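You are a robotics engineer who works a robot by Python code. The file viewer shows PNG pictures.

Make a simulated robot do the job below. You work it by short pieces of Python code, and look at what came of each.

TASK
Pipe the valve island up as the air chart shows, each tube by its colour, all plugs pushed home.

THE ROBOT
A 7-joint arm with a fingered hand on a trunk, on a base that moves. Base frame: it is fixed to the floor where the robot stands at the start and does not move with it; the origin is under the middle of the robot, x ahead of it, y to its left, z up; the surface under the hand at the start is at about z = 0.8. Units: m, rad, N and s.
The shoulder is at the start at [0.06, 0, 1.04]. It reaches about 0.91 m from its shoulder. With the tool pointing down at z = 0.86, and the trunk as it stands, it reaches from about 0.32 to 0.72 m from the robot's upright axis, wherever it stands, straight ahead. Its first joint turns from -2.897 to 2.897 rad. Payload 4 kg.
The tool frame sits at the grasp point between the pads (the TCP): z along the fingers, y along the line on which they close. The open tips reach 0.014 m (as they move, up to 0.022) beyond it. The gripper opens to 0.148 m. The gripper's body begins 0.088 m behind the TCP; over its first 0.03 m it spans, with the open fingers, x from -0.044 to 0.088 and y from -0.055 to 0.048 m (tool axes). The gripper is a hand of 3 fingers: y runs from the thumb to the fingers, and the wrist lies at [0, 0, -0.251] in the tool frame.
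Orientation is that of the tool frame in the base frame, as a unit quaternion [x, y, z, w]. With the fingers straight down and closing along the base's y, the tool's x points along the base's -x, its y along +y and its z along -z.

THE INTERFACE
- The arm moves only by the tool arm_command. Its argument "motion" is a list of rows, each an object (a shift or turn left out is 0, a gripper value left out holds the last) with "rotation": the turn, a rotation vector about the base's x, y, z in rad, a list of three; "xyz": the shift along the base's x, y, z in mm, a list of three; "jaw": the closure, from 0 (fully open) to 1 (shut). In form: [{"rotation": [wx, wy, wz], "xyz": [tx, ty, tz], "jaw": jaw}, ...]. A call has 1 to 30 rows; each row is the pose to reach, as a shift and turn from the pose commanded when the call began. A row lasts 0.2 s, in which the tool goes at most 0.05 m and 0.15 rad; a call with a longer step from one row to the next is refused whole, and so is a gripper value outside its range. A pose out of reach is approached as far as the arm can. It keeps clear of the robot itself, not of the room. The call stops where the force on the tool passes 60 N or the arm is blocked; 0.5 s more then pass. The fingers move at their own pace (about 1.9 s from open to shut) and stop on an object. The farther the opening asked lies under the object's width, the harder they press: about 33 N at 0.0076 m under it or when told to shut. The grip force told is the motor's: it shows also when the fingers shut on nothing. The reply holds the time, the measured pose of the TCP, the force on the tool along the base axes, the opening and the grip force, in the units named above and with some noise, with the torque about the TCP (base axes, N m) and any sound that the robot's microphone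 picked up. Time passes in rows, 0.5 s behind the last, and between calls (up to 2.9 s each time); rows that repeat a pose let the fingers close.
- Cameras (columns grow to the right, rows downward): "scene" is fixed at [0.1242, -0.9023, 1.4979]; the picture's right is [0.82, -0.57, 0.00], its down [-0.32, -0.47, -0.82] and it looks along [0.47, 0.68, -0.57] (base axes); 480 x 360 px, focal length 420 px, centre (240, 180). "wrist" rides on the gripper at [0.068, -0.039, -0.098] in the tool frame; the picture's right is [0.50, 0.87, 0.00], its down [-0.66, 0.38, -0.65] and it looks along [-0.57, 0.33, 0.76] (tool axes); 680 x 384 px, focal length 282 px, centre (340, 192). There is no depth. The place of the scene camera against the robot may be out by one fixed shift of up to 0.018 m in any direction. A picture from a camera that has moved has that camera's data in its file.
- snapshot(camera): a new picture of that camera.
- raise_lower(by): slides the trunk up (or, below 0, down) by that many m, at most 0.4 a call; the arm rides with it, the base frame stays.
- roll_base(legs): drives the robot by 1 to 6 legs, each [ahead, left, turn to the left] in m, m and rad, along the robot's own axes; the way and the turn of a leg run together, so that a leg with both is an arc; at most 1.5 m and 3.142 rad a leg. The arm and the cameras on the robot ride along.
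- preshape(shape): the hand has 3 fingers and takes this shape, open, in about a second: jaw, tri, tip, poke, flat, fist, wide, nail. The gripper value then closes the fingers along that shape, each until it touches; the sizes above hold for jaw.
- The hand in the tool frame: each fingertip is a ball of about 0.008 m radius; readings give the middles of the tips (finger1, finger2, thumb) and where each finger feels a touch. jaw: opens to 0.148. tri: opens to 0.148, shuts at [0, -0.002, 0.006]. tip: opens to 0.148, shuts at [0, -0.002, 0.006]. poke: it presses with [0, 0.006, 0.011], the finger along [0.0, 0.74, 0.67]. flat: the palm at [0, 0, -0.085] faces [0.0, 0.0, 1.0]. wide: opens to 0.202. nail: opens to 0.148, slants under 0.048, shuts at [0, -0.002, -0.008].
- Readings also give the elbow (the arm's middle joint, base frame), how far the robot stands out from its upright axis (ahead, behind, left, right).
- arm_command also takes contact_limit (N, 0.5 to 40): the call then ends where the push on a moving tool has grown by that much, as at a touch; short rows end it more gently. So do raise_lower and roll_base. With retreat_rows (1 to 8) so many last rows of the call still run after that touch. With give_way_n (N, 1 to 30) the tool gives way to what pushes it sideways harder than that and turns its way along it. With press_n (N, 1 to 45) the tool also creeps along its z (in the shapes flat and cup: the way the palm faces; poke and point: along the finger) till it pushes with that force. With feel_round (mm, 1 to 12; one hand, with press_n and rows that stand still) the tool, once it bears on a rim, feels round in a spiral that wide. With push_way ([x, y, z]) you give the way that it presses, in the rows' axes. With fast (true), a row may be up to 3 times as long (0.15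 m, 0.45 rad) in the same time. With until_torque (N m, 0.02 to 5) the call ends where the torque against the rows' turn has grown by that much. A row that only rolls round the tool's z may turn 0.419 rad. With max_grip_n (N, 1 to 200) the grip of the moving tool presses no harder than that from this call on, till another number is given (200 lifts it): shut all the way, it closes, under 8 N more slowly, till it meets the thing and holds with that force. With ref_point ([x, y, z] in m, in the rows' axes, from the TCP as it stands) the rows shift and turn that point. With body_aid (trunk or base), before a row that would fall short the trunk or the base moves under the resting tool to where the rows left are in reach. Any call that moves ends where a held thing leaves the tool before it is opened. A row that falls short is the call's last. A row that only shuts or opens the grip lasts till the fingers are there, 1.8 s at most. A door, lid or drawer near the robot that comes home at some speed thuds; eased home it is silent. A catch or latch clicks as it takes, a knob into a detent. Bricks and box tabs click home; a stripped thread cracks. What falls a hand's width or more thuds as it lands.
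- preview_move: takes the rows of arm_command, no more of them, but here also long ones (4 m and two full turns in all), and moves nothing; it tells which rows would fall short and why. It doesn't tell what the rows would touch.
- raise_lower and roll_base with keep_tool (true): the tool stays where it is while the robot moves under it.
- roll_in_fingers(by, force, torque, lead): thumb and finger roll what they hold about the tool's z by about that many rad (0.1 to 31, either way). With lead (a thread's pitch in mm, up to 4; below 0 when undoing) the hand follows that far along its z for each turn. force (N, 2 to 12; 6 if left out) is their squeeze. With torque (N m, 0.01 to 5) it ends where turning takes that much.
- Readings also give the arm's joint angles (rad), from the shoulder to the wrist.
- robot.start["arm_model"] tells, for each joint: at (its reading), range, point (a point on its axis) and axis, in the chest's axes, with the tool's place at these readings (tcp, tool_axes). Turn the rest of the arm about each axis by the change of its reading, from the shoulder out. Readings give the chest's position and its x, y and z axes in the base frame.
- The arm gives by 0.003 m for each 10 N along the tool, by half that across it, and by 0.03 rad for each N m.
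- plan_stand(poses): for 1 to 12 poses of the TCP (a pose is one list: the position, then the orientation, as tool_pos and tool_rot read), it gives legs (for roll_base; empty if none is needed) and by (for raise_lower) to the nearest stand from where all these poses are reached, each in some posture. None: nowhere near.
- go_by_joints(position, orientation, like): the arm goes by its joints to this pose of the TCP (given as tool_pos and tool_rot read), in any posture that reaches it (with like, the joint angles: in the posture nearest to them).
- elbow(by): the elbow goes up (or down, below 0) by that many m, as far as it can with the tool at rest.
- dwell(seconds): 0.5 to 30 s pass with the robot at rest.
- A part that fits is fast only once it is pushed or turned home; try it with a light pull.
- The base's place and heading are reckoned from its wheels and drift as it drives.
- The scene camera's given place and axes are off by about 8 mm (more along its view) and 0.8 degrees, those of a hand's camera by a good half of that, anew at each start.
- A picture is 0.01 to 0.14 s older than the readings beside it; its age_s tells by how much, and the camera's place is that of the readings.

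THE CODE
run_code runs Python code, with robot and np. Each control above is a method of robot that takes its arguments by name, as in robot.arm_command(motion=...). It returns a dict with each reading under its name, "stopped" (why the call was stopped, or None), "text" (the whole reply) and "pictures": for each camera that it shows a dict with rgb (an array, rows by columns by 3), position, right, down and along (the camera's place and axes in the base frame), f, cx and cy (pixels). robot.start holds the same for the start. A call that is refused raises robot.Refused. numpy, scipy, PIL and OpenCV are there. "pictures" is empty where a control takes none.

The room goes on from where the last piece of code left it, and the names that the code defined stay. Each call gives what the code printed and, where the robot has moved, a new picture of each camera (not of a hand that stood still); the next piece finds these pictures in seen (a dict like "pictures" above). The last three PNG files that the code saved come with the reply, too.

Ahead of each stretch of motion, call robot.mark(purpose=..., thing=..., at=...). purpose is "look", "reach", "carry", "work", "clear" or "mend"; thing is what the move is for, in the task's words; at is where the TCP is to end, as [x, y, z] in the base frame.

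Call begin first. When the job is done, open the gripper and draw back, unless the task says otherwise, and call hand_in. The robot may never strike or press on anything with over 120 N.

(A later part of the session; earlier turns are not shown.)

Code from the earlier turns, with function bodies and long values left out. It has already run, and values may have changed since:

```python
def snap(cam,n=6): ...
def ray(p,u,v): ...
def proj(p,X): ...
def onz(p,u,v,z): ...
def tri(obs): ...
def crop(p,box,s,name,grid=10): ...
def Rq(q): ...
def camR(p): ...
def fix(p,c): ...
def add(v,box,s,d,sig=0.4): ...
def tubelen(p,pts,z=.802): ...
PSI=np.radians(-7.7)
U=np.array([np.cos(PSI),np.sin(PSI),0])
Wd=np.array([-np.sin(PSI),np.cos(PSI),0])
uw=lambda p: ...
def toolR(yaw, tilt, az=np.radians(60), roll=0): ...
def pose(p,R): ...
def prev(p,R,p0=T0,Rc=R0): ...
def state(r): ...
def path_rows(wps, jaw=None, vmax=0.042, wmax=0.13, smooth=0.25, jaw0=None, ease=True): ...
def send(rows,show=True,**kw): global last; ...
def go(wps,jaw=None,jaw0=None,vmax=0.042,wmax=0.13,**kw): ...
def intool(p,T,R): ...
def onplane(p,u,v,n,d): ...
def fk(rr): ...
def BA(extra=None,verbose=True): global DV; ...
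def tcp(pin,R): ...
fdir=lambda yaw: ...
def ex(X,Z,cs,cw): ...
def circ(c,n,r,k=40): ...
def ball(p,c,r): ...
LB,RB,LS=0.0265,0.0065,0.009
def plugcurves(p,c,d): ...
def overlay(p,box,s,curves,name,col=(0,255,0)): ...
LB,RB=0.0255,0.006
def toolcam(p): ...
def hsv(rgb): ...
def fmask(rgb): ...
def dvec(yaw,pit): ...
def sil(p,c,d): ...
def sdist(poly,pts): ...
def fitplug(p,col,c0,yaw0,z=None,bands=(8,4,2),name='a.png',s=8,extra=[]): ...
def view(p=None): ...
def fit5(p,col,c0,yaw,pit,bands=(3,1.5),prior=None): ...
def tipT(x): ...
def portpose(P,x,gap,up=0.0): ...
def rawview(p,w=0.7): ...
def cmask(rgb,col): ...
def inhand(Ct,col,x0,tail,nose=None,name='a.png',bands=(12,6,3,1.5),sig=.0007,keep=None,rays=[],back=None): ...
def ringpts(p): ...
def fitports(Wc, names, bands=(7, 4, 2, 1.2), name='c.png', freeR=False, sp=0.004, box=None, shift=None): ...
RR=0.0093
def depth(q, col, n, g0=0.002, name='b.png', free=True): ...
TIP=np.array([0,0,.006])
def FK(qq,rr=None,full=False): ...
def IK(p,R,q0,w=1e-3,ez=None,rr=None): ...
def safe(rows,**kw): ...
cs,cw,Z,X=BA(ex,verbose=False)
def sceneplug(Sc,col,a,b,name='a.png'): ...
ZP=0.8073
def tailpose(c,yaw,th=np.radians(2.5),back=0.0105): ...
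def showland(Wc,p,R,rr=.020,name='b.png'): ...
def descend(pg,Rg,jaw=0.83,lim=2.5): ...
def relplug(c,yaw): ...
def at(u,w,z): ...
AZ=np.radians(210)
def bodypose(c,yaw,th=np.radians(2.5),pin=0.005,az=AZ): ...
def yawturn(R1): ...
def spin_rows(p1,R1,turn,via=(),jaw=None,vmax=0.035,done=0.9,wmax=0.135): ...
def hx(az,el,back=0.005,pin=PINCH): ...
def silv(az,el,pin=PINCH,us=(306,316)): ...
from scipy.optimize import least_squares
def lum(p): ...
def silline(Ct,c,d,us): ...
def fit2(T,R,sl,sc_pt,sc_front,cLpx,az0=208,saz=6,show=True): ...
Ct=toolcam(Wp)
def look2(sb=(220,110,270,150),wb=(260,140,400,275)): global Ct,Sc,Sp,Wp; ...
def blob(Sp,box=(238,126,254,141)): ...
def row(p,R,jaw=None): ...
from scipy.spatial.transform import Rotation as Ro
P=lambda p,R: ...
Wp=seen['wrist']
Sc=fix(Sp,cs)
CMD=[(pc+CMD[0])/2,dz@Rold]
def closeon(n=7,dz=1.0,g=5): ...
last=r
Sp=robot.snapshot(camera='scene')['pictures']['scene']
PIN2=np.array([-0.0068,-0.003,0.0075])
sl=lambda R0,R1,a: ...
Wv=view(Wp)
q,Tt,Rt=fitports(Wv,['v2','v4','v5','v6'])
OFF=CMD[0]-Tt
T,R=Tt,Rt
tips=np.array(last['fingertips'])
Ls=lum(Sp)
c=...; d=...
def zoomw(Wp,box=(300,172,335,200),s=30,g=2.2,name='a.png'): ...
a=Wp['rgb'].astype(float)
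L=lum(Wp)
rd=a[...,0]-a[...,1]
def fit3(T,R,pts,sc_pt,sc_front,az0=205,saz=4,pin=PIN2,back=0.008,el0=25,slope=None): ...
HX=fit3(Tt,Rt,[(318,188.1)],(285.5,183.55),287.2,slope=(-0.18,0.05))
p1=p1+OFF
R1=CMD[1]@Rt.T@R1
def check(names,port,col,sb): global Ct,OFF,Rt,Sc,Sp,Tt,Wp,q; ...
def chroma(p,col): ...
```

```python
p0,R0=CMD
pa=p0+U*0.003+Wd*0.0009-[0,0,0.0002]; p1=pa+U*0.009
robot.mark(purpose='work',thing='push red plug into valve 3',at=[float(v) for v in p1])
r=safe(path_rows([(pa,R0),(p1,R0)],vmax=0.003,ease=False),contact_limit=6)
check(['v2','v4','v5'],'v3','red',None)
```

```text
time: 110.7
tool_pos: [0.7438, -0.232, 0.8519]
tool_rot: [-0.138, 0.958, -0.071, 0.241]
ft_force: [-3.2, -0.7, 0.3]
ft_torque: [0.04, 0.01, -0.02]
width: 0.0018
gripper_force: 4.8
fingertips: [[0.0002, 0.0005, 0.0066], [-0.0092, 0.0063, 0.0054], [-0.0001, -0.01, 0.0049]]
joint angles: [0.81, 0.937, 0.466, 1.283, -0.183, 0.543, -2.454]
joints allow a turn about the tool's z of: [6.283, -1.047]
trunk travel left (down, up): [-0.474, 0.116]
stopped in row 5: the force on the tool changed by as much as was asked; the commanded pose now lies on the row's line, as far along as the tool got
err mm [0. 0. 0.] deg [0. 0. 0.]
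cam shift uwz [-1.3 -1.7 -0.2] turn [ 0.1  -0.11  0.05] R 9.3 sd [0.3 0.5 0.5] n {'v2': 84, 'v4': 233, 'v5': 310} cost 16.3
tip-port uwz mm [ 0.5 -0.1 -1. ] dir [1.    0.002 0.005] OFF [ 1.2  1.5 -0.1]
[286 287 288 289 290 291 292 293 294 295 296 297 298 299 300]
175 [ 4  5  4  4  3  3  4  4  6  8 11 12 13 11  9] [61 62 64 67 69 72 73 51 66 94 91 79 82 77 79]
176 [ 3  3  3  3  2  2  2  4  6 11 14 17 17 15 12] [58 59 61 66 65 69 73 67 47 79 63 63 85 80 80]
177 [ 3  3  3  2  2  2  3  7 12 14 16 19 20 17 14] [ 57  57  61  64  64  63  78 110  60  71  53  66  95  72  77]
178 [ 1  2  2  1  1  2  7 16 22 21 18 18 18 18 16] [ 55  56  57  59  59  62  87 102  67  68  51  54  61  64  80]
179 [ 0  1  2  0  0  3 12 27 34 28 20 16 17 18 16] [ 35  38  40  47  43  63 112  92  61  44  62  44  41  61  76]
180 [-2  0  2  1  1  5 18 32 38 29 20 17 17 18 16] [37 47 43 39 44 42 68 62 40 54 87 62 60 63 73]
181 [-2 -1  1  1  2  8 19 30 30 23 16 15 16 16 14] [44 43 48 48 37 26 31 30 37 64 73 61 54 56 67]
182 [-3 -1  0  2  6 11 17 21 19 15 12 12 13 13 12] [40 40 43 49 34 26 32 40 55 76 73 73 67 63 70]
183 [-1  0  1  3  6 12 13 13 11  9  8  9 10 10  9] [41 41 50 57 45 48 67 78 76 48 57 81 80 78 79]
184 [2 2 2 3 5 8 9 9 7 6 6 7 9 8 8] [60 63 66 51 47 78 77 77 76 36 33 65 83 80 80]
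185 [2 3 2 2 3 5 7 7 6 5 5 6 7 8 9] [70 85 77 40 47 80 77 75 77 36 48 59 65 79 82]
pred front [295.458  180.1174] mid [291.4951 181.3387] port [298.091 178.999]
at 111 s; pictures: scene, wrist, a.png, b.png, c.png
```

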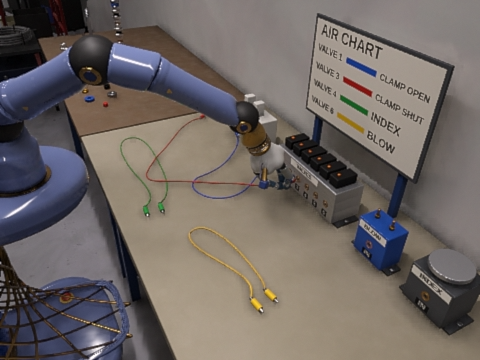

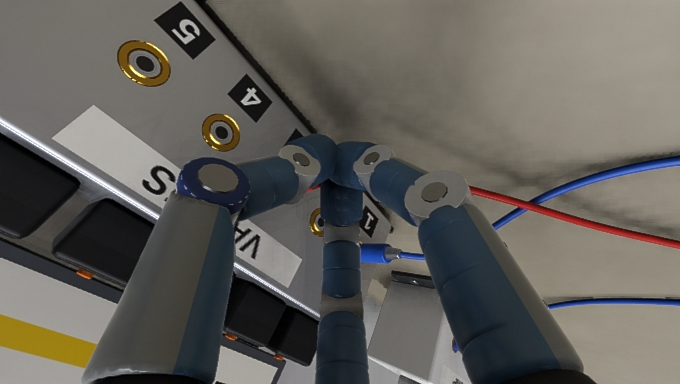

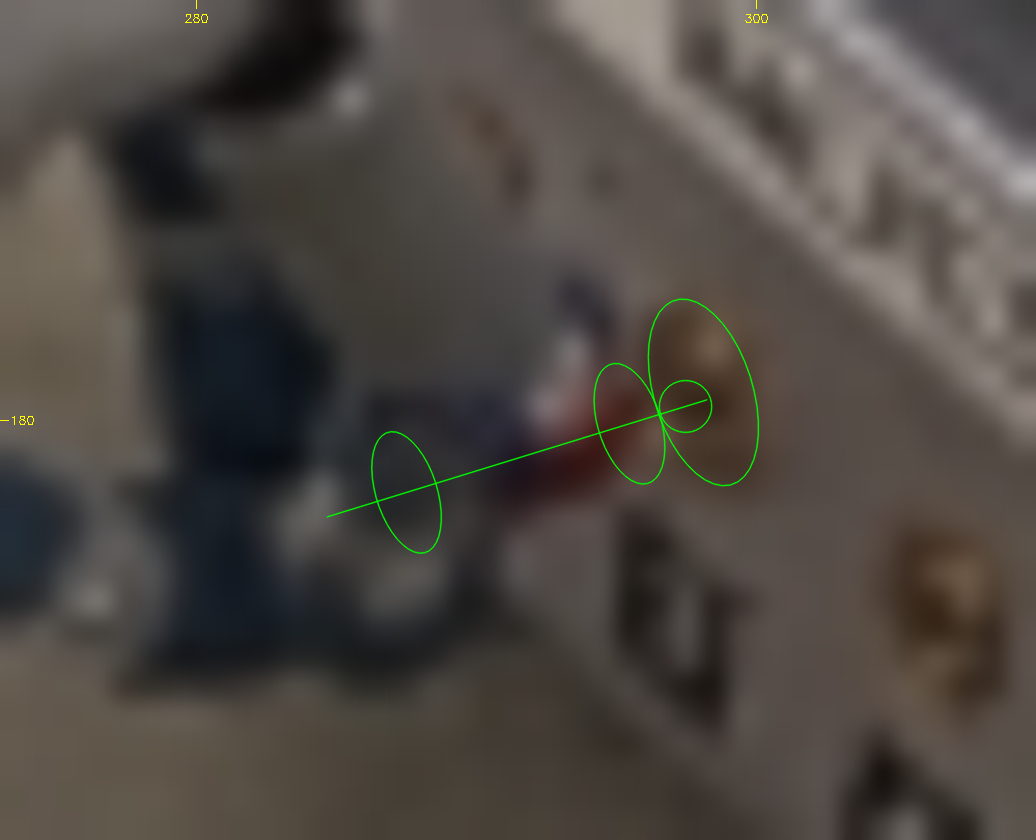

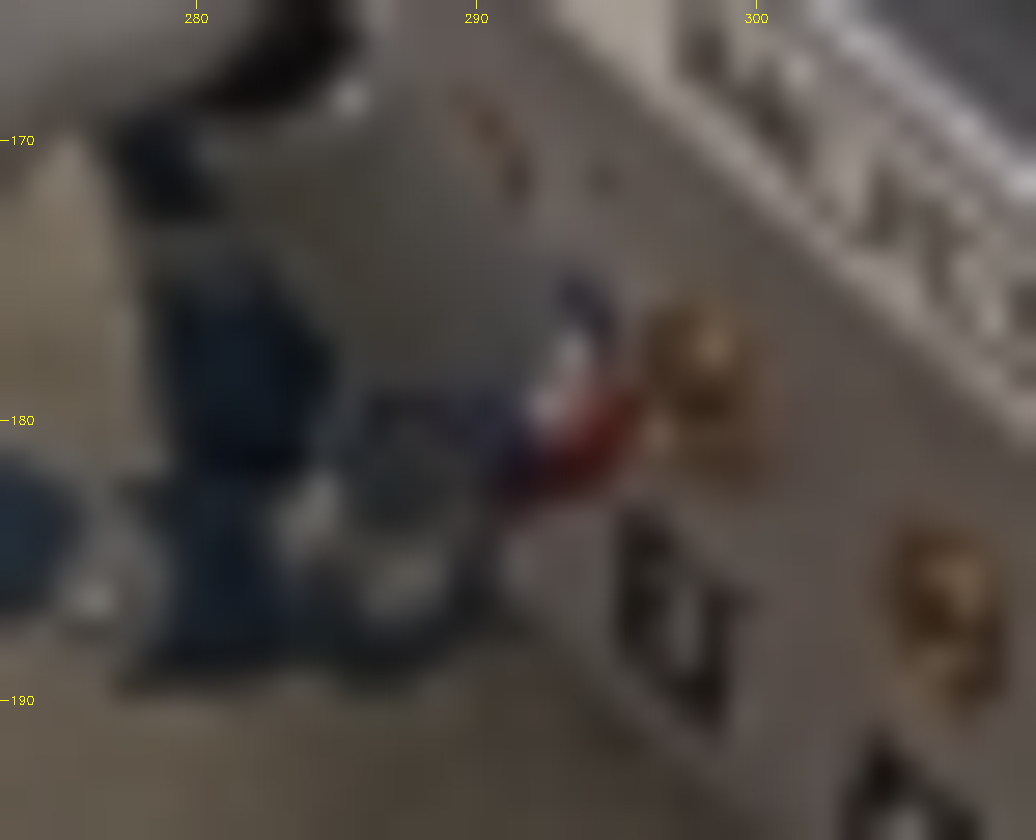

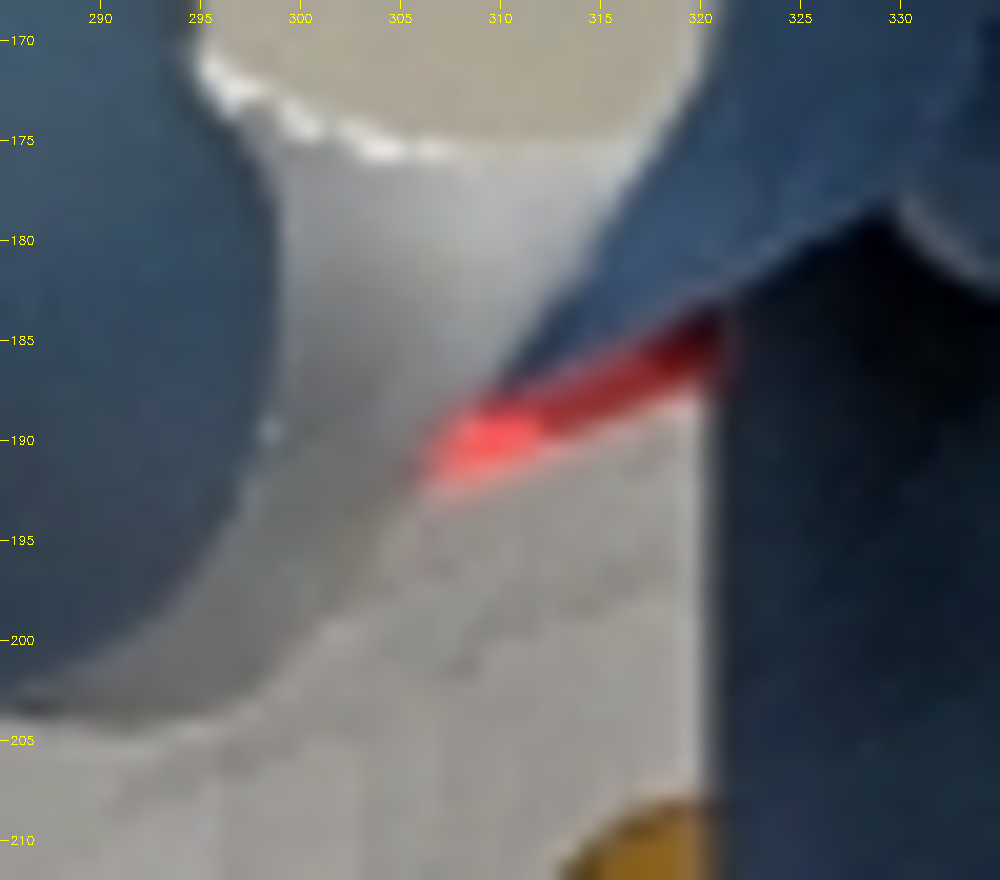

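```python
def sliver(Wp,col,us,v0,v1,show=False):
    # lower edge of the coloured sliver, from luminance and chroma
    a=Wp['rgb'].astype(float); L=lum(Wp); out=[]
    for u in us:
        m=chroma(Wp,col)[v0:v1,u]; k=int(np.argmax(m))+v0
        bg=np.median(L[k+4:k+7,u]); fg=L[k-1:k+2,u].min()
        fr=np.clip((bg-L[k:k+5,u])/(bg-fg),-0.15,1.0)
        # edge = start + dark fraction
        j=int(np.argmin(L[k-1:k+2,u]))+k-1
        fr=np.clip((bg-L[j:j+6,u])/(bg-fg),-0.15,1.0)
        out.append((u+0.5,j+fr.sum(),bg-fg))
    return np.array(out)
L=lum(Wp)
print(np.arange(304,322))
for v in range(184,196): print(v,np.round(L[v,304:322]).astype(int))
s=sliver(Wp,'red',range(308,320),183,195); print(np.round(s,2)); k=np.polyfit(s[:,0],s[:,1],1); print(k)
print('port in wrist',proj(q,X['v3']))
for az,el in ((204,29),(195,29),(190,32),(200,18),(195,22),(205,12)):
    c,d=hx(az,el,back=0.007,pin=PIN2+[0,0,0]); t=c+d*(LB/2+LS)
    print(az,el,np.round(silline(Ct,c,d,(308,319)),1),'tip px',np.round(proj(Ct,t),1),'scene front',np.round(proj(Sc,Tt+Rt@(c+d*LB/2)),1),np.round(uw(Tt+Rt@t-X['v3'])*1000,1))
```

```text
[304 305 306 307 308 309 310 311 312 313 314 315 316 317 318 319 320 321]
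184 [71 74 77 82 83 82 78 61 36 34 41 40 46 45 31 15 12 22]
185 [68 73 74 78 80 81 66 38 32 40 46 49 47 32 21 17 18 24]
186 [67 72 74 76 77 72 46 35 43 54 51 48 43 37 28 32 28 24]
187 [69 71 71 72 70 58 41 50 52 49 45 41 42 47 56 62 37 20]
188 [68 69 69 68 68 54 54 53 46 45 45 50 62 77 92 93 50 22]
189 [67 67 65 71 80 74 74 71 57 58 70 83 87 84 86 90 49 21]
190 [64 66 70 75 77 77 80 83 88 86 86 85 85 80 83 86 48 22]
191 [62 61 70 81 86 90 89 87 85 82 82 84 80 81 87 87 49 23]
192 [64 67 81 88 87 85 83 83 82 82 83 85 85 87 88 90 52 23]
193 [69 75 82 81 80 80 82 80 82 82 83 83 84 86 85 90 50 24]
194 [75 82 77 80 80 81 81 80 82 83 82 84 85 83 85 87 49 23]
195 [80 80 78 80 79 80 83 80 81 82 82 82 83 80 83 88 48 24]
[[308.5  190.63   2.35]
 [309.5  189.06  26.56]
 [310.5  189.13  28.04]
 [311.5  189.    26.97]
 [312.5  189.45  35.28]
 [313.5  189.55  37.  ]
 [314.5  189.32  38.15]
 [315.5  188.79  43.07]
 [316.5  188.5   42.29]
 [317.5  187.64  49.3 ]
 [318.5  187.39  66.45]
 [319.5  187.04  69.98]]
[ -0.2438 265.3336]
port in wrist [277.6785 183.4899]
204 29 [187.6 186.3] tip px [279.1 180.7] scene front [295.1 180.5] [-0.7 -0.5 -1.6]
195 29 [191.2 188.1] tip px [286.5 186.5] scene front [294.1 179.7] [-1.1  5.2 -1.8]
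190 32 [191.9 188.5] tip px [292.3 186.1] scene front [293.5 179.9] [-1.7  8.  -4.3]
200 18 [193.8 189.5] tip px [276.5 194.4] scene front [294.7 178.3] [-1.6  2.3  6.3]
195 22 [194.6 190. ] tip px [283.  193.6] scene front [294.1 178.5] [-1.4  5.5  3.2]
205 12 [193.7 189.5] tip px [269.2 196.6] scene front [295.1 177.8] [-2.6 -1.2 10.5]
at 111 s; pictures: none, as the robot has not moved
```

```python
p0,R0=CMD
p1=p0-U*0.006-Wd*0.002+[0,0,0.001]
robot.mark(purpose='mend',thing='red plug at valve 3',at=[float(v) for v in p1])
r=safe(path_rows([(p1,R0)],jaw=1.0,vmax=0.003,ease=False))
check(['v2','v4','v5'],'v3','red',None)
L=lum(Wp)
print(np.arange(304,322))
for v in range(185,195): print(v,np.round(L[v,304:322]).astype(int))
```

```text
time: 111.6
tool_pos: [0.7378, -0.2313, 0.8547]
tool_rot: [-0.138, 0.958, -0.071, 0.242]
ft_force: [-0.1, -0.2, 0.0]
ft_torque: [-0.01, 0.03, 0.02]
width: 0.0017
gripper_force: 6.5
fingertips: [[0.0004, -0.0004, 0.0045], [-0.0095, 0.0048, 0.005], [0.0003, -0.0081, 0.0052]]
joint angles: [0.826, 0.923, 0.473, 1.309, -0.182, 0.532, -2.461]
joints allow a turn about the tool's z of: [6.283, -1.047]
trunk travel left (down, up): [-0.474, 0.116]
err mm [0.2 1.9 1.8] deg [ 0.02 -0.11  0.01]
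cam shift uwz [-0.8 -0.8  0.5] turn [ 0.05 -0.07  0.04] R 9.3 sd [0.3 0.5 0.6] n {'v2': 89, 'v4': 245, 'v5': 290} cost 15.1
tip-port uwz mm [-4.9 -1.2  0.9] dir [1.    0.002 0.006] OFF [ 0.7  0.6 -0.9]
[286 287 288 289 290 291 292 293 294 295 296 297 298 299 300]
175 [ 3  2  2  3  4  4  4  5  7  9 11 12 12 11  9] [63 66 68 73 76 63 65 82 87 93 91 82 86 83 82]
176 [ 4  3  3  3  2  2  3  4  6 10 14 16 16 13 11] [62 62 65 70 73 67 45 66 83 83 62 66 88 87 83]
177 [ 4  4  2  2  2  2  3  4  7 12 16 18 19 16 12] [61 62 65 68 75 94 58 62 87 84 57 69 95 76 82]
178 [ 3  2  1  2  2  4  4  6  9 13 16 17 18 17 13] [ 57  61  63  63  82 111  81  82  90  89  68  60  65  63  82]
179 [ 2  1 -1  0  2  4  6  8  9 12 17 17 17 17 13] [ 42  47  48  55  93 108  86  86  84  88  79  51  43  63  81]
180 [ 1  0 -2 -1  2  5  7  8 10 12 16 17 17 16 13] [49 38 32 38 70 98 91 88 84 87 98 72 66 69 80]
181 [ 1  1  0  1  3  6  7  8  9 11 13 15 16 15 12] [52 53 44 28 44 84 90 90 85 83 88 71 60 61 75]
182 [ 0  2  4  6  9  9  9  9  9  9 10 12 12 11 10] [46 48 45 35 48 84 82 85 87 83 86 83 70 70 80]
183 [ 1  4 11 19 22 20 16 14 11  8  8  9  9  8  8] [47 55 48 56 57 82 82 83 85 53 63 83 81 74 78]
184 [ 3  8 22 37 44 43 36 28 17 10  8  8  7  6  7] [60 51 32 44 56 76 82 83 82 38 36 66 80 79 77]
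185 [ 4 11 30 53 66 69 64 51 34 17  8  6  6  6  7] [69 33 29 40 44 58 67 75 79 37 52 67 64 79 76]
pred front [294.0766 180.2936] mid [290.0929 181.5249] port [298.091 178.999]
[304 305 306 307 308 309 310 311 312 313 314 315 316 317 318 319 320 321]
185 [79 81 86 89 94 95 97 95 91 79 48 38 42 44 48 53 49 35]
186 [76 79 83 86 90 94 93 92 84 54 36 39 41 45 49 40 27 22]
187 [78 79 81 86 91 91 92 85 59 34 33 38 49 65 72 37 24 25]
188 [ 78  80  84  87  87  89  87  74  40  40  46  56  87 108  99  43  25  25]
189 [ 77  80  84  85  86  84  78  55  52  84  96 106 106 107  86  39  26  26]
190 [ 78  80  80  81  80  79  90 100 104 104 102 102 104 102  83  38  27  27]
191 [ 77  78  79  79  75  80  94  98 100 100 100 100 101 103  84  38  27  27]
192 [ 77  79  76  72  74  97 100 100  98  98  99  99  99 103  84  38  27  28]
193 [ 77  77  75  73  91 100  98  99  99  97  98 100 101 102  83  37  28  28]
194 [ 79  78  72  74  97  98  98  98  98  98  98 100 101 102  84  37  28  27]
at 112 s; pictures: scene, wrist, a.png, b.png, c.png
```

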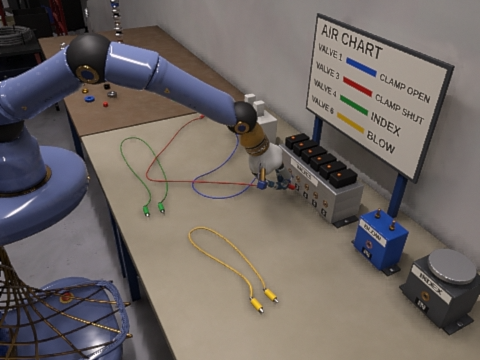

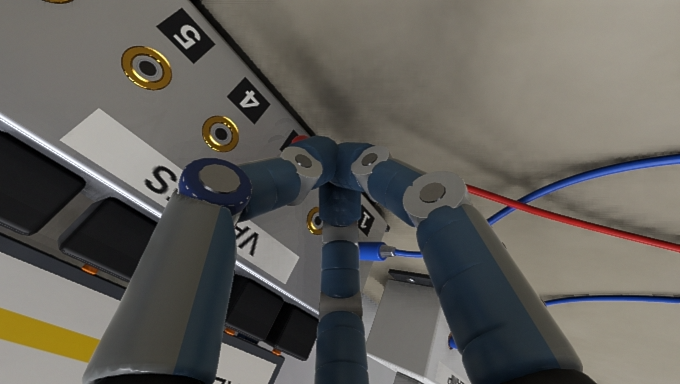

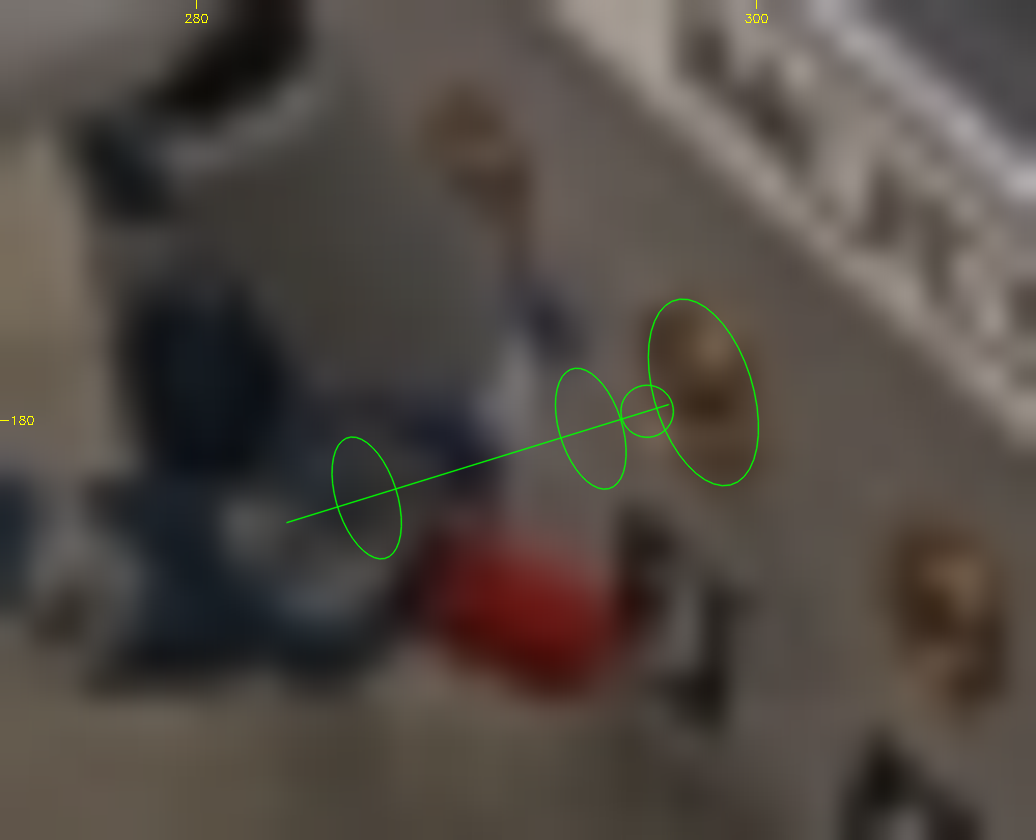

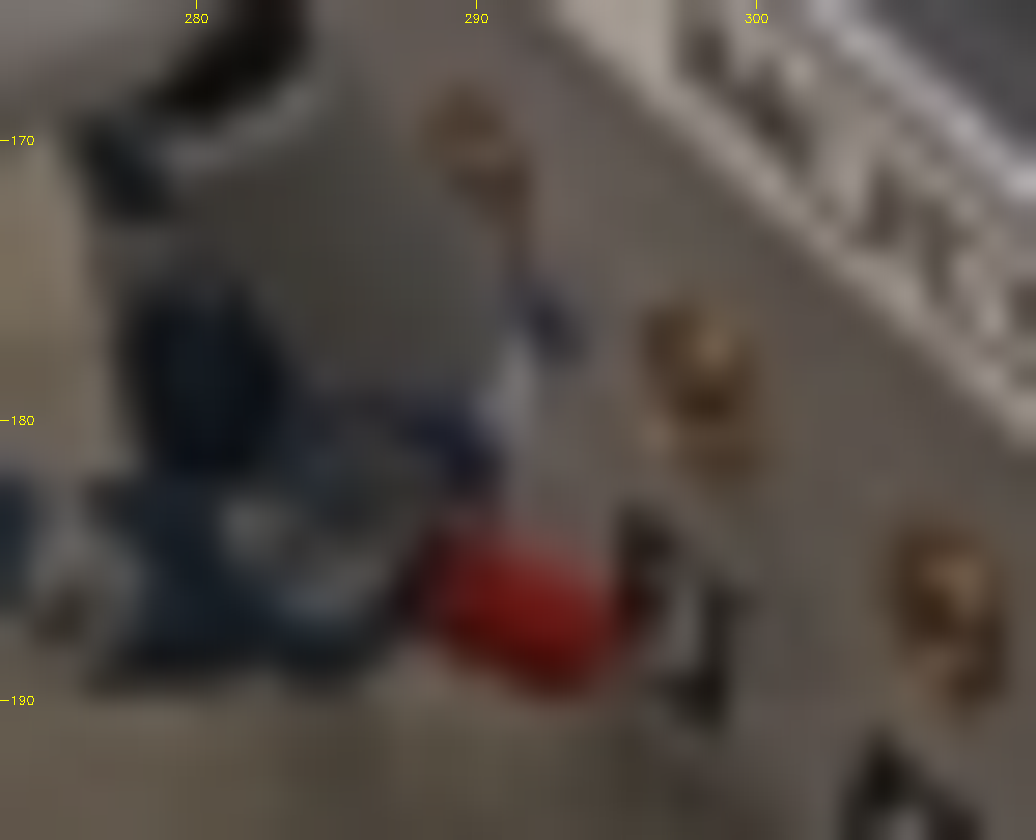

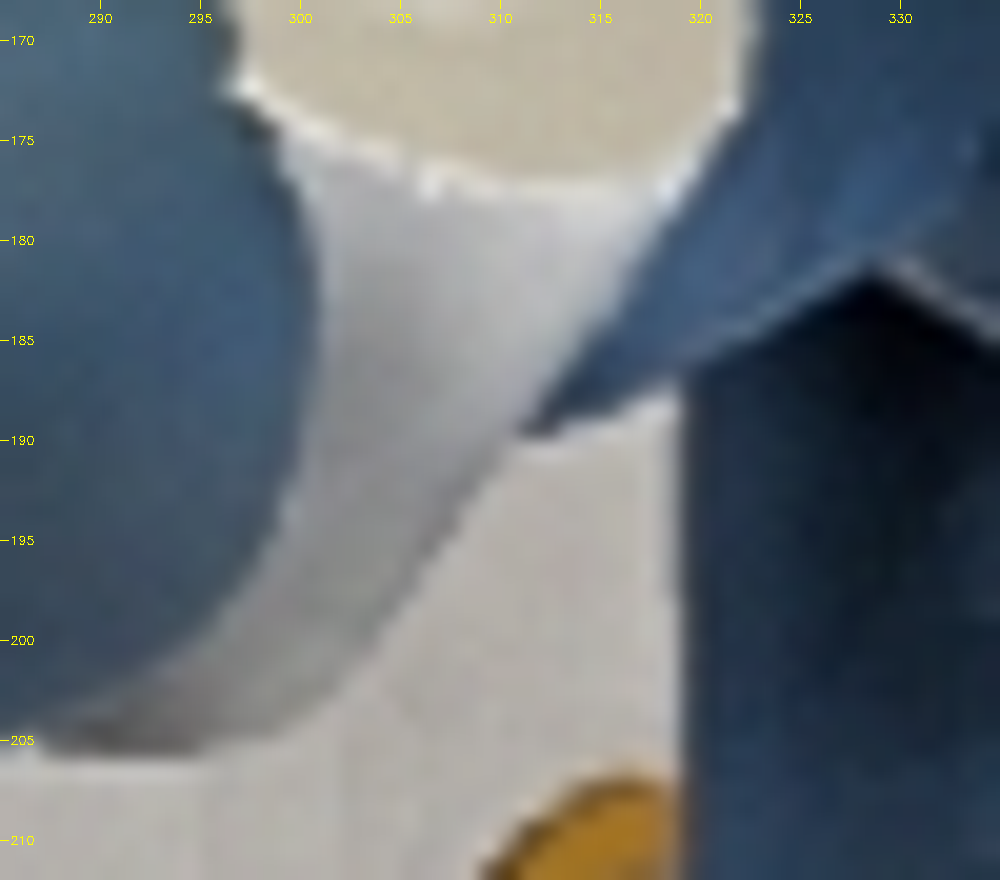

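```python
crop(Wp,(260,110,360,200),10,'a.png')
crop(Sp,(180,140,320,230),9,'b.png')
fr=tri([(Sc,293.8,187.3),(q,300,146)]) if False else None
```

```text
at 112 s; pictures: a.png, b.png
```

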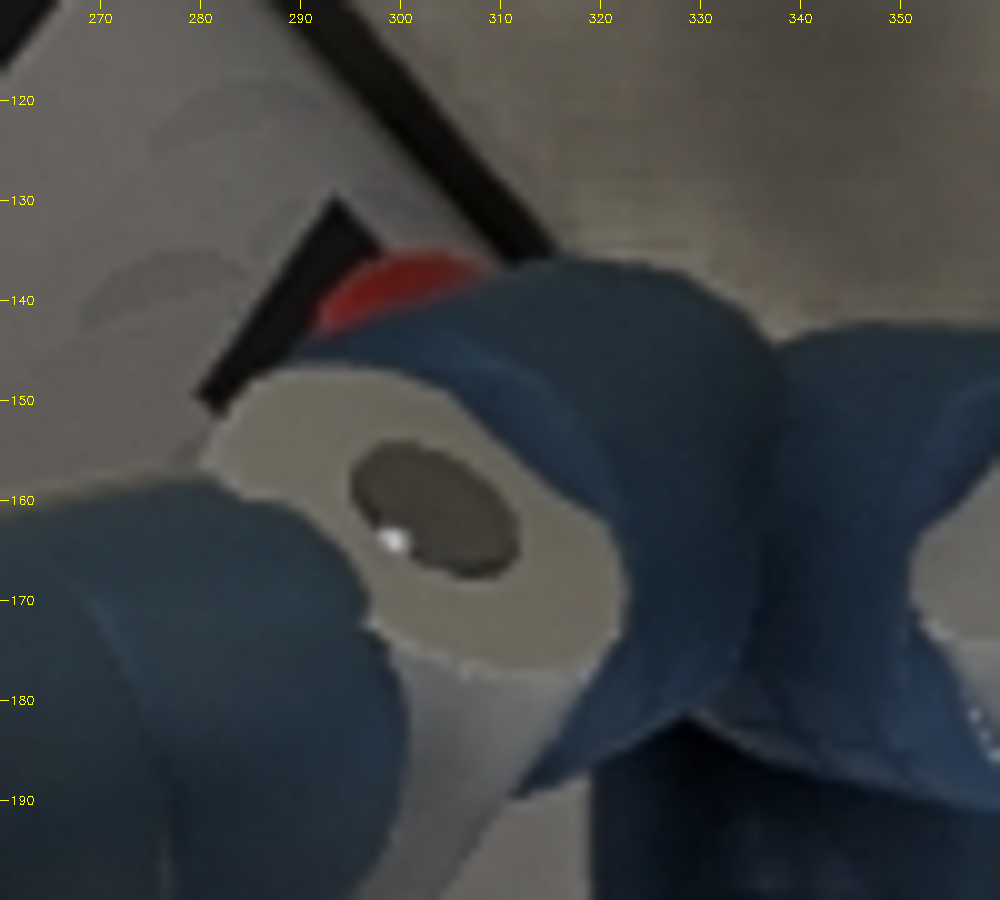

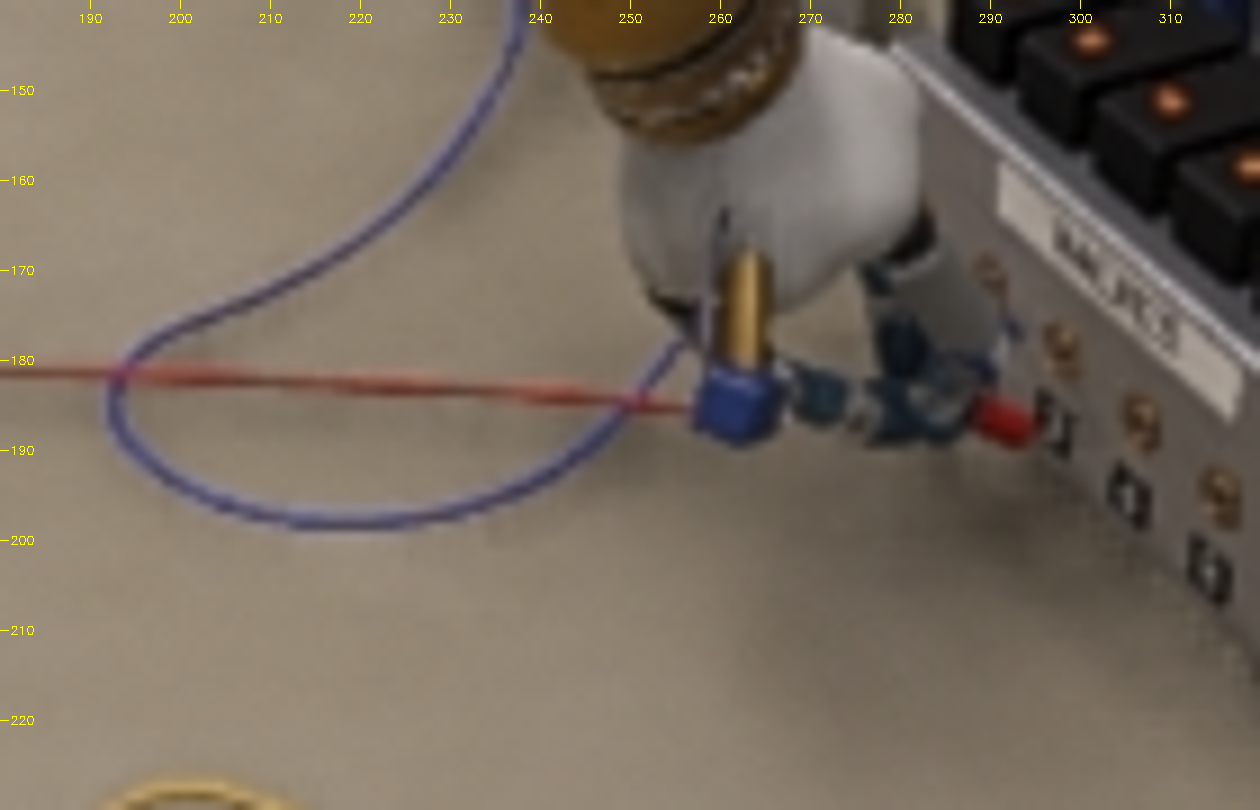

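```python
fr,e=tri([(Sc,293.8,187.3),(q,301,144.5)])
pin=Tt+Rt@np.array([-0.0055,-0.002,0.007])
v=fr-pin; print(uw(fr),uw(pin),e,np.linalg.norm(v),'yaw rel U',np.degrees(np.arctan2(v@Wd,v@U)),'pitch',np.degrees(np.arcsin(v[2]/np.linalg.norm(v))))
for (a,b) in ((250,185),(240,193),(220,198),(255,178)): print(uw(onz(Sc,a,b,0.803)))
for u_,w_,yw in ((0.70,-0.14,-30),(0.68,-0.15,-30),(0.72,-0.14,-30)):
    pg,Rg=bodypose(at(u_,w_,ZP),np.radians(yw))
    print(u_,w_,IK(pg,Rg,np.array(last['joint angles'])))
```

```text
[ 0.8031 -0.1378  0.831 ] [ 0.77   -0.1324  0.8505] [array([-0.1,  0.5]), array([-0.7,  2.2])] 0.03871374792326892 yaw rel U -9.148371142048575 pitch -30.222655322878058
[ 0.7224 -0.0411  0.803 ]
[ 0.6795 -0.062   0.803 ]
[ 0.6203 -0.0582  0.803 ]
[ 0.7521 -0.017   0.803 ]
0.7 -0.14 (array([ 0.647 ,  0.9951,  0.2517,  1.1113, -0.2415,  1.0188, -2.0902]), np.float64(7.924326826526838e-07))
0.68 -0.15 (array([ 0.6861,  0.9545,  0.2498,  1.1931, -0.2375,  0.9781, -2.1156]), np.float64(6.271804150853555e-07))
0.72 -0.14 (array([ 0.6192,  1.06  ,  0.2564,  0.98  , -0.2477,  1.0843, -2.0853]), np.float64(1.1265663339137367e-06))
at 112 s; pictures: none, as the robot has not moved
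```

```python
p0,R0=CMD
dpin=p0-pin
wps=[(at(0.735,-0.142,0.838)+dpin,R0),(at(0.712,-0.147,0.822)+dpin,R0),(at(0.700,-0.148,0.8118)+dpin,R0)]
robot.mark(purpose='mend',thing='lay red plug down to grip it anew',at=[float(v) for v in wps[-1][0]])
r=safe(path_rows(wps,vmax=0.016),show=False)
print(r['stopped'],r['ft_force'],r['width'])
p0,R0=CMD
Rg=toolR(PSI-np.radians(5),np.radians(2.5),AZ)
sl=lambda R0,R1,a: Ro.from_rotvec(Ro.from_matrix(R1@R0.T).as_rotvec()*a).as_matrix()@R0
rows=[row(p0,R0,0.9),row(p0+[0,0,0.004],R0,0.83),row(p0+[0,0,0.012]+U*0.002,sl(R0,Rg,0.2),0.83),row(p0+[0,0,0.021]+U*0.005,sl(R0,Rg,0.48),0.83),row(p0+[0,0,0.027]+U*0.008,sl(R0,Rg,0.76),0.83),row(p0+[0,0,0.03]+U*0.01,Rg,0.83)]
r=safe(rows)
Wv=view(); crop(Wv,(240,80,440,240),6,'a.png')
```

```text
None [-0.7, -0.1, 0.4] 0.0017
time: 115.8
tool_pos: [0.6763, -0.2394, 0.8454]
tool_rot: [-0.148, 0.989, -0.005, 0.021]
ft_force: [0.5, 0.8, -0.2]
ft_torque: [0.04, -0.01, 0.0]
width: 0.0243
gripper_force: 0.0
fingertips: [[0.018, 0.0107, 0.0062], [-0.0183, 0.0113, 0.0058], [0.0005, -0.0199, 0.0066]]
joint angles: [0.675, 1.042, 0.332, 0.932, -0.284, 1.168, -2.398]
joints allow a turn about the tool's z of: [5.934, -0.698]
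trunk travel left (down, up): [-0.474, 0.116]
err mm [0.3 1.1 1.2] deg [ 0.35 -0.03 -0.27]
at 116 s; pictures: scene, wrist, a.png
```

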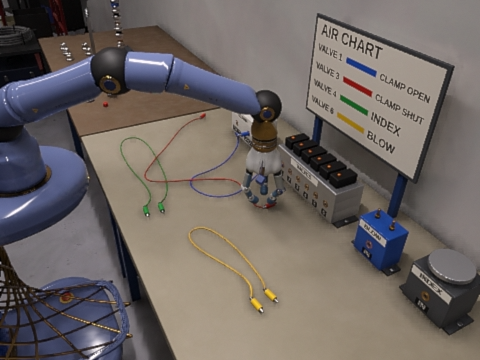

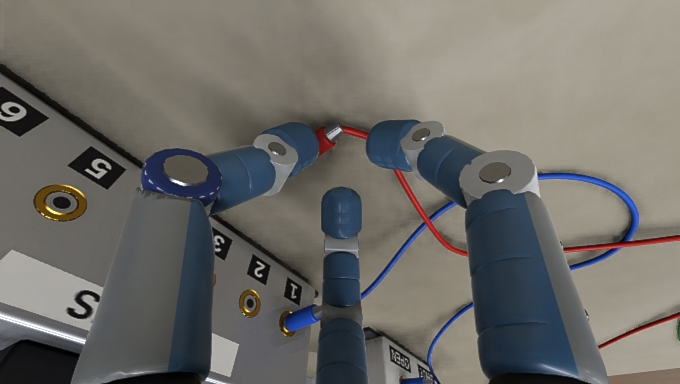

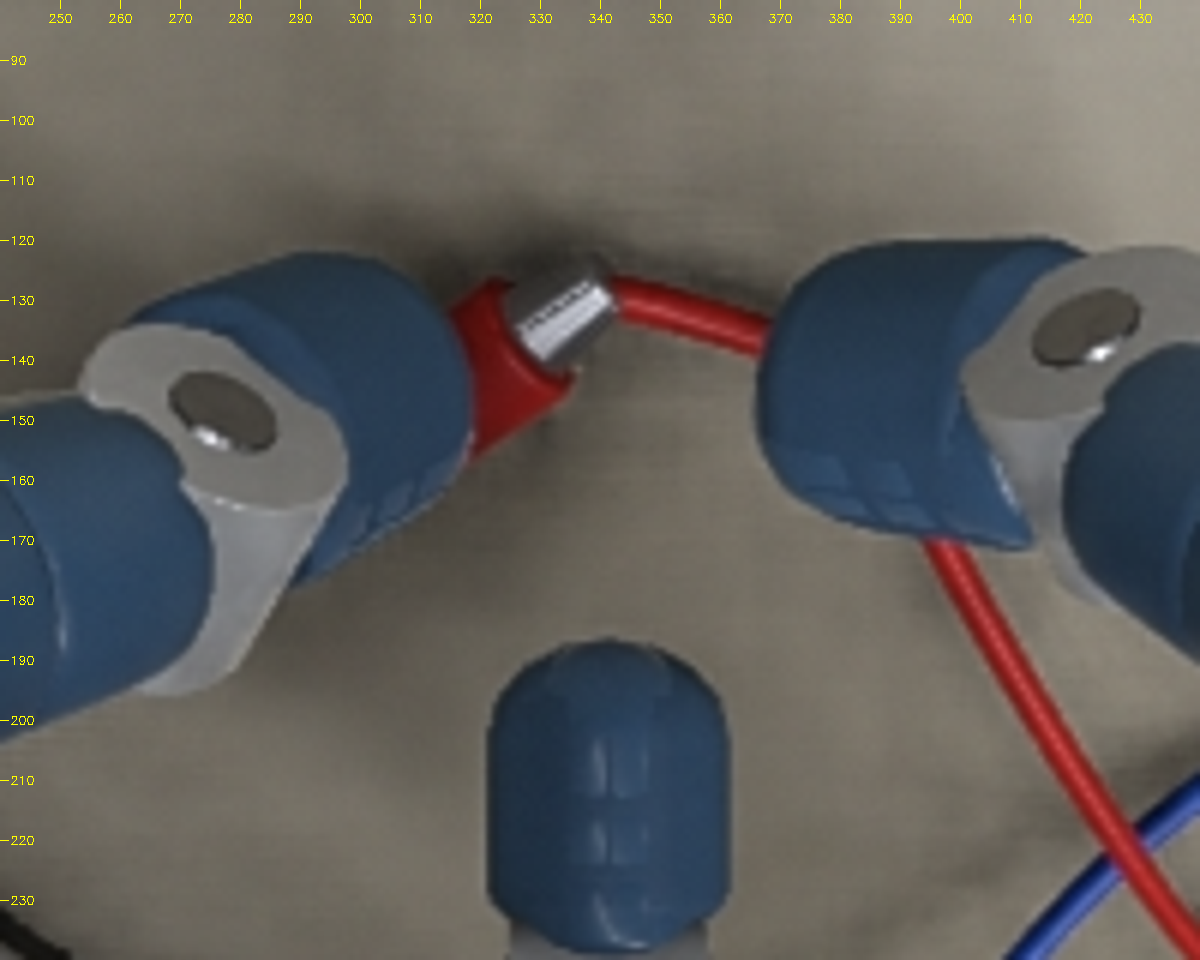

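```python
def guess(Wv,rear,tail):
    a=onz(Wv,rear[0],rear[1],ZP); b=onz(Wv,tail[0],tail[1],ZP); v=a-b; y=np.arctan2(v[1],v[0])
    return a+fdir(y)*LB/2,y
c0,y0=guess(Wv,(329,136.5),(341,128.5)); print(c0,np.degrees(y0))
cB,yB=fitplug(Wv,'red',c0,y0,z=ZP,bands=(4,2.5,1.5),name='a.png')
pg,Rg=bodypose(cB,yB,pin=0.006); showland(Wv,pg,Rg)
print(pg,IK(pg,Rg,np.array(last['joint angles'])))
```

```text
[ 0.6972 -0.244   0.8073] -5.16388390189767
plug [ 0.6967 -0.2435  0.8073] yaw 0.4 n 58 rms 0.51
[ 0.6824 -0.2436  0.8153] (array([ 0.6776,  1.1268,  0.3653,  0.8688, -0.3305,  1.1576, -2.6212]), np.float64(2.400529684919041e-07))
at 116 s; pictures: a.png, b.png
```

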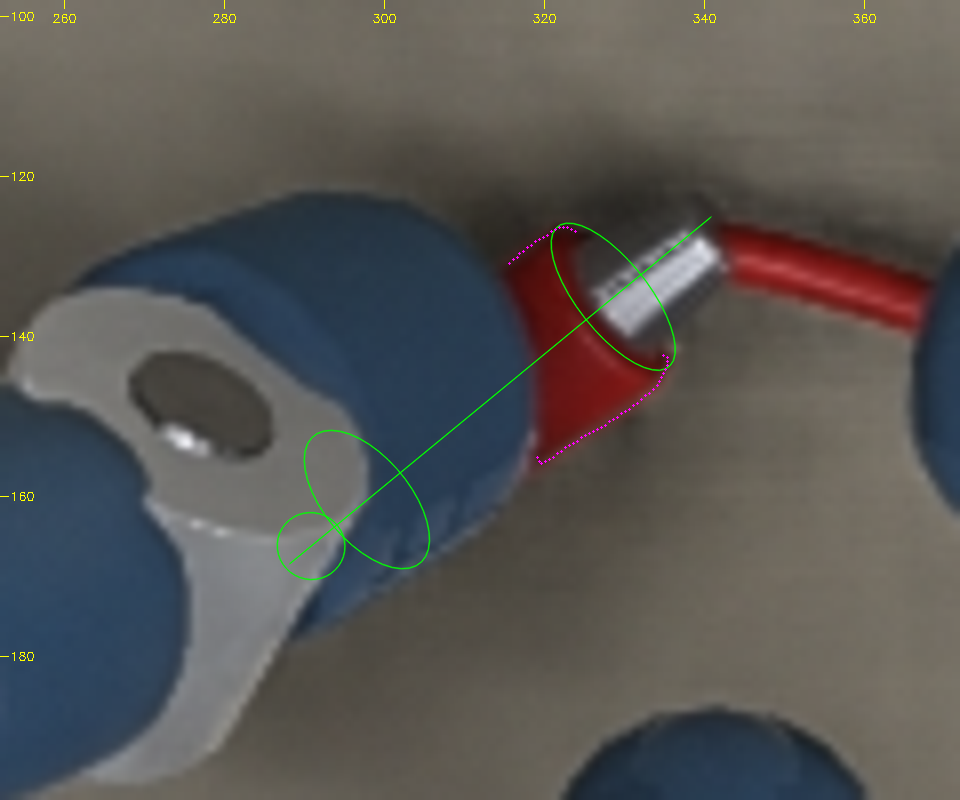

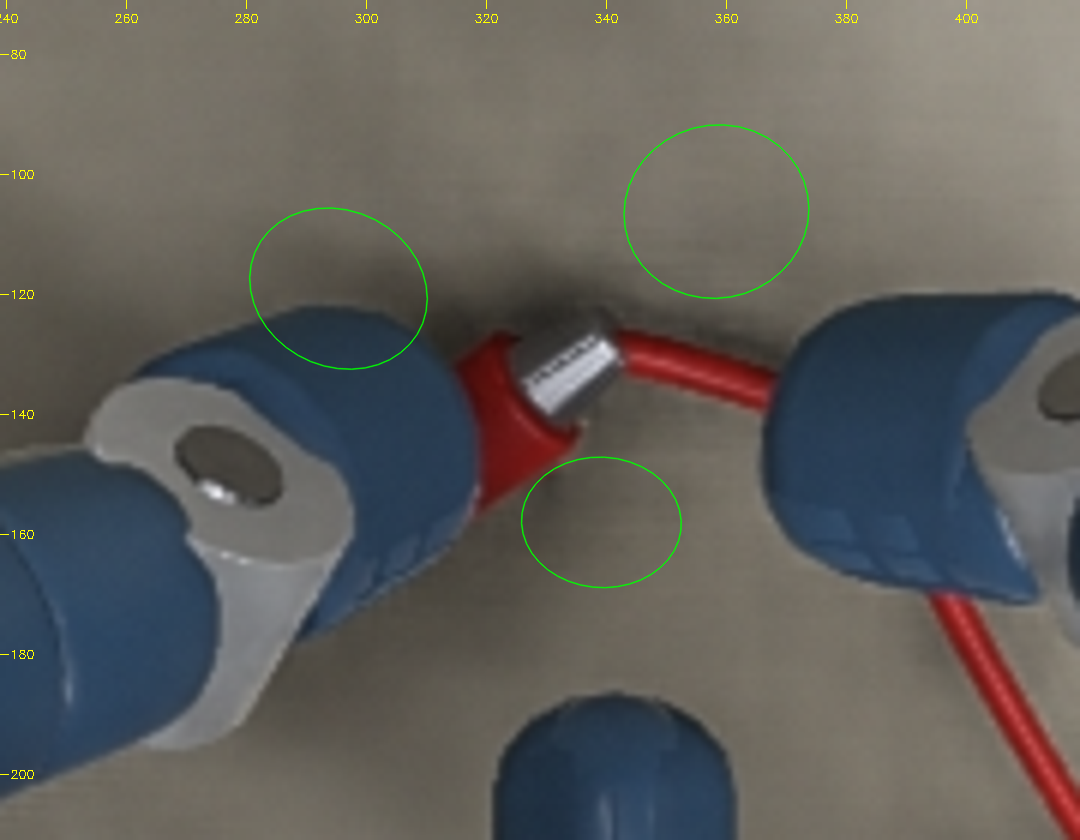

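```python
yB=np.radians(-2); cB=onz(Wv,328.7,135.5,ZP)+fdir(yB)*LB/2
pg,Rg=bodypose(cB,yB,pin=0.007)
robot.mark(purpose='mend',thing='grip red plug anew on its body',at=[float(v) for v in pg])
def descend2(pg,Rg,jaw=0.83,lim=2.5,h=0.02):
    rows=path_rows([(pg+[0,0,h],Rg),(pg+[0,0,.007],Rg)],jaw=jaw,vmax=0.022)
    e=np.array(rows[-1]['xyz']);rows+=[dict(rows[-1],xyz=list(e-[0,0,z])) for z in (3,5.5,7.5,9.5,11)]
    r=safe(rows,contact_limit=lim,show=False)
    print(r['stopped'],r['ft_force'],r.get('touch'),'z-plan',round((r['tool_pos'][2]-pg[2])*1000,1))
    return r
r=descend2(pg,Rg)
def ontable(col,c0,y0,bands=(5,3,1.5)):
    # plug in the tool frame while the fingertips stand on the table
    W=view(); W['position']=W['position']+[0,0,0.8153-CMD[0][2]]
    c,y=fitplug(W,col,c0,y0,z=ZP,bands=bands,name='a.png'); T=np.r_[CMD[0][:2],0.8153]; R=Rq(last['tool_rot'])
    f=R@dvec(AZ,0); l=R@dvec(AZ-np.pi/2,0); rear=c-fdir(y)*LB/2-T-R@TIP
    print('rear face fwd,left',np.round([rear@f*1000,rear@l*1000],1),'az',round(np.degrees(np.arctan2(*(R.T@fdir(y))[[1,0]]))%360,1))
    return c,y
cB,yB=ontable('red',cB,yB)
```

```text
stopped in row 9: the force on the tool changed by as much as was asked; the commanded pose now lies on the row's line, as far along as the tool got [-0.5, 0.6, -0.1] [[0.0183, 0.0091, 0.0146], None, None] z-plan 1.0
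plug [ 0.6977 -0.2428  0.8073] yaw -5.8 n 153 rms 0.45
rear face fwd,left [0.7 1. ] az 213.4
at 118 s; pictures: scene, wrist, a.png
```

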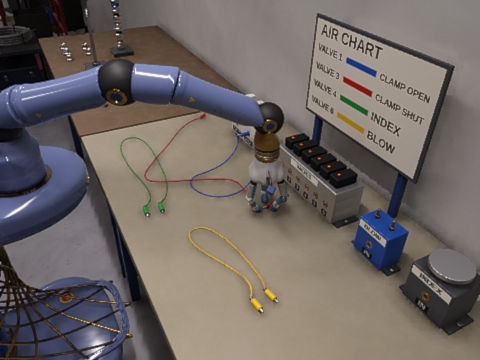

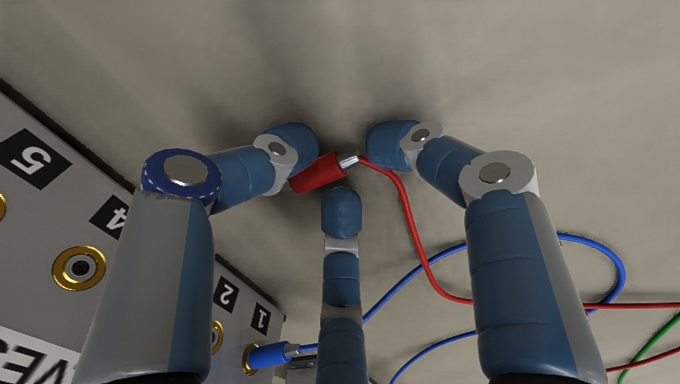

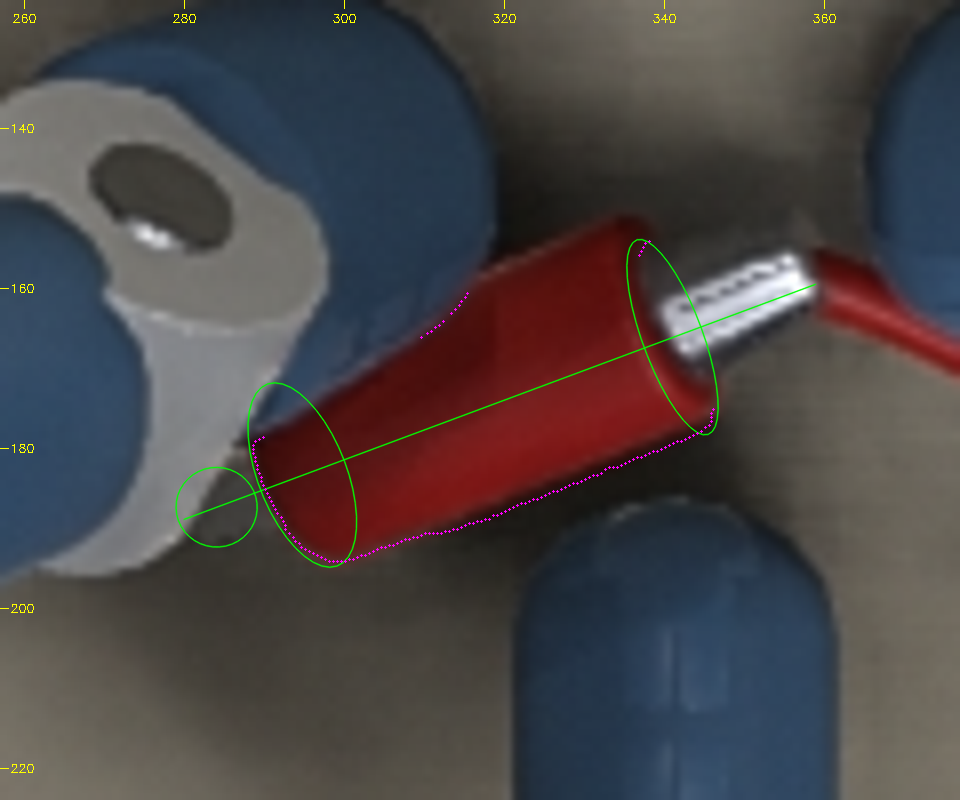

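```python
rows=[{'xyz':[0,0,-1.0],'jaw':0.915} for i in range(5)]
r=send(rows,max_grip_n=12)
cB2,yB2=ontable('red',cB,yB)
crop(view(),(250,110,410,250),7,'b.png')
```

```text
time: 119.8
tool_pos: [0.6834, -0.2429, 0.8162]
tool_rot: [-0.239, 0.971, -0.006, 0.025]
ft_force: [-0.5, 0.1, 4.2]
mean force: [-0.1, 0.1, 1.76]
ft_torque: [-0.01, 0.02, -0.03]
width: 0.0138
gripper_force: 5.0
fingertips: [[0.0066, 0.0031, 0.0018], [-0.0108, 0.0073, 0.0032], [0.0004, -0.0113, 0.0044]]
touch: [[0.0039, 0.0032, 0.0089], [-0.0082, 0.0026, 0.0086], [-0.0026, -0.007, 0.0083]]
joint angles: [0.679, 1.119, 0.361, 0.88, -0.321, 1.148, -2.576]
joints allow a turn about the tool's z of: [6.109, -0.524]
trunk travel left (down, up): [-0.474, 0.116]
err mm [-0.5 -0.4  0.9] deg [-0.08 -0.14 -0.  ]
plug [ 0.7002 -0.242   0.8073] yaw 0.8 n 56 rms 0.29
rear face fwd,left [3.1 0.4] az 206.9
at 120 s; pictures: scene, wrist, a.png, b.png
```

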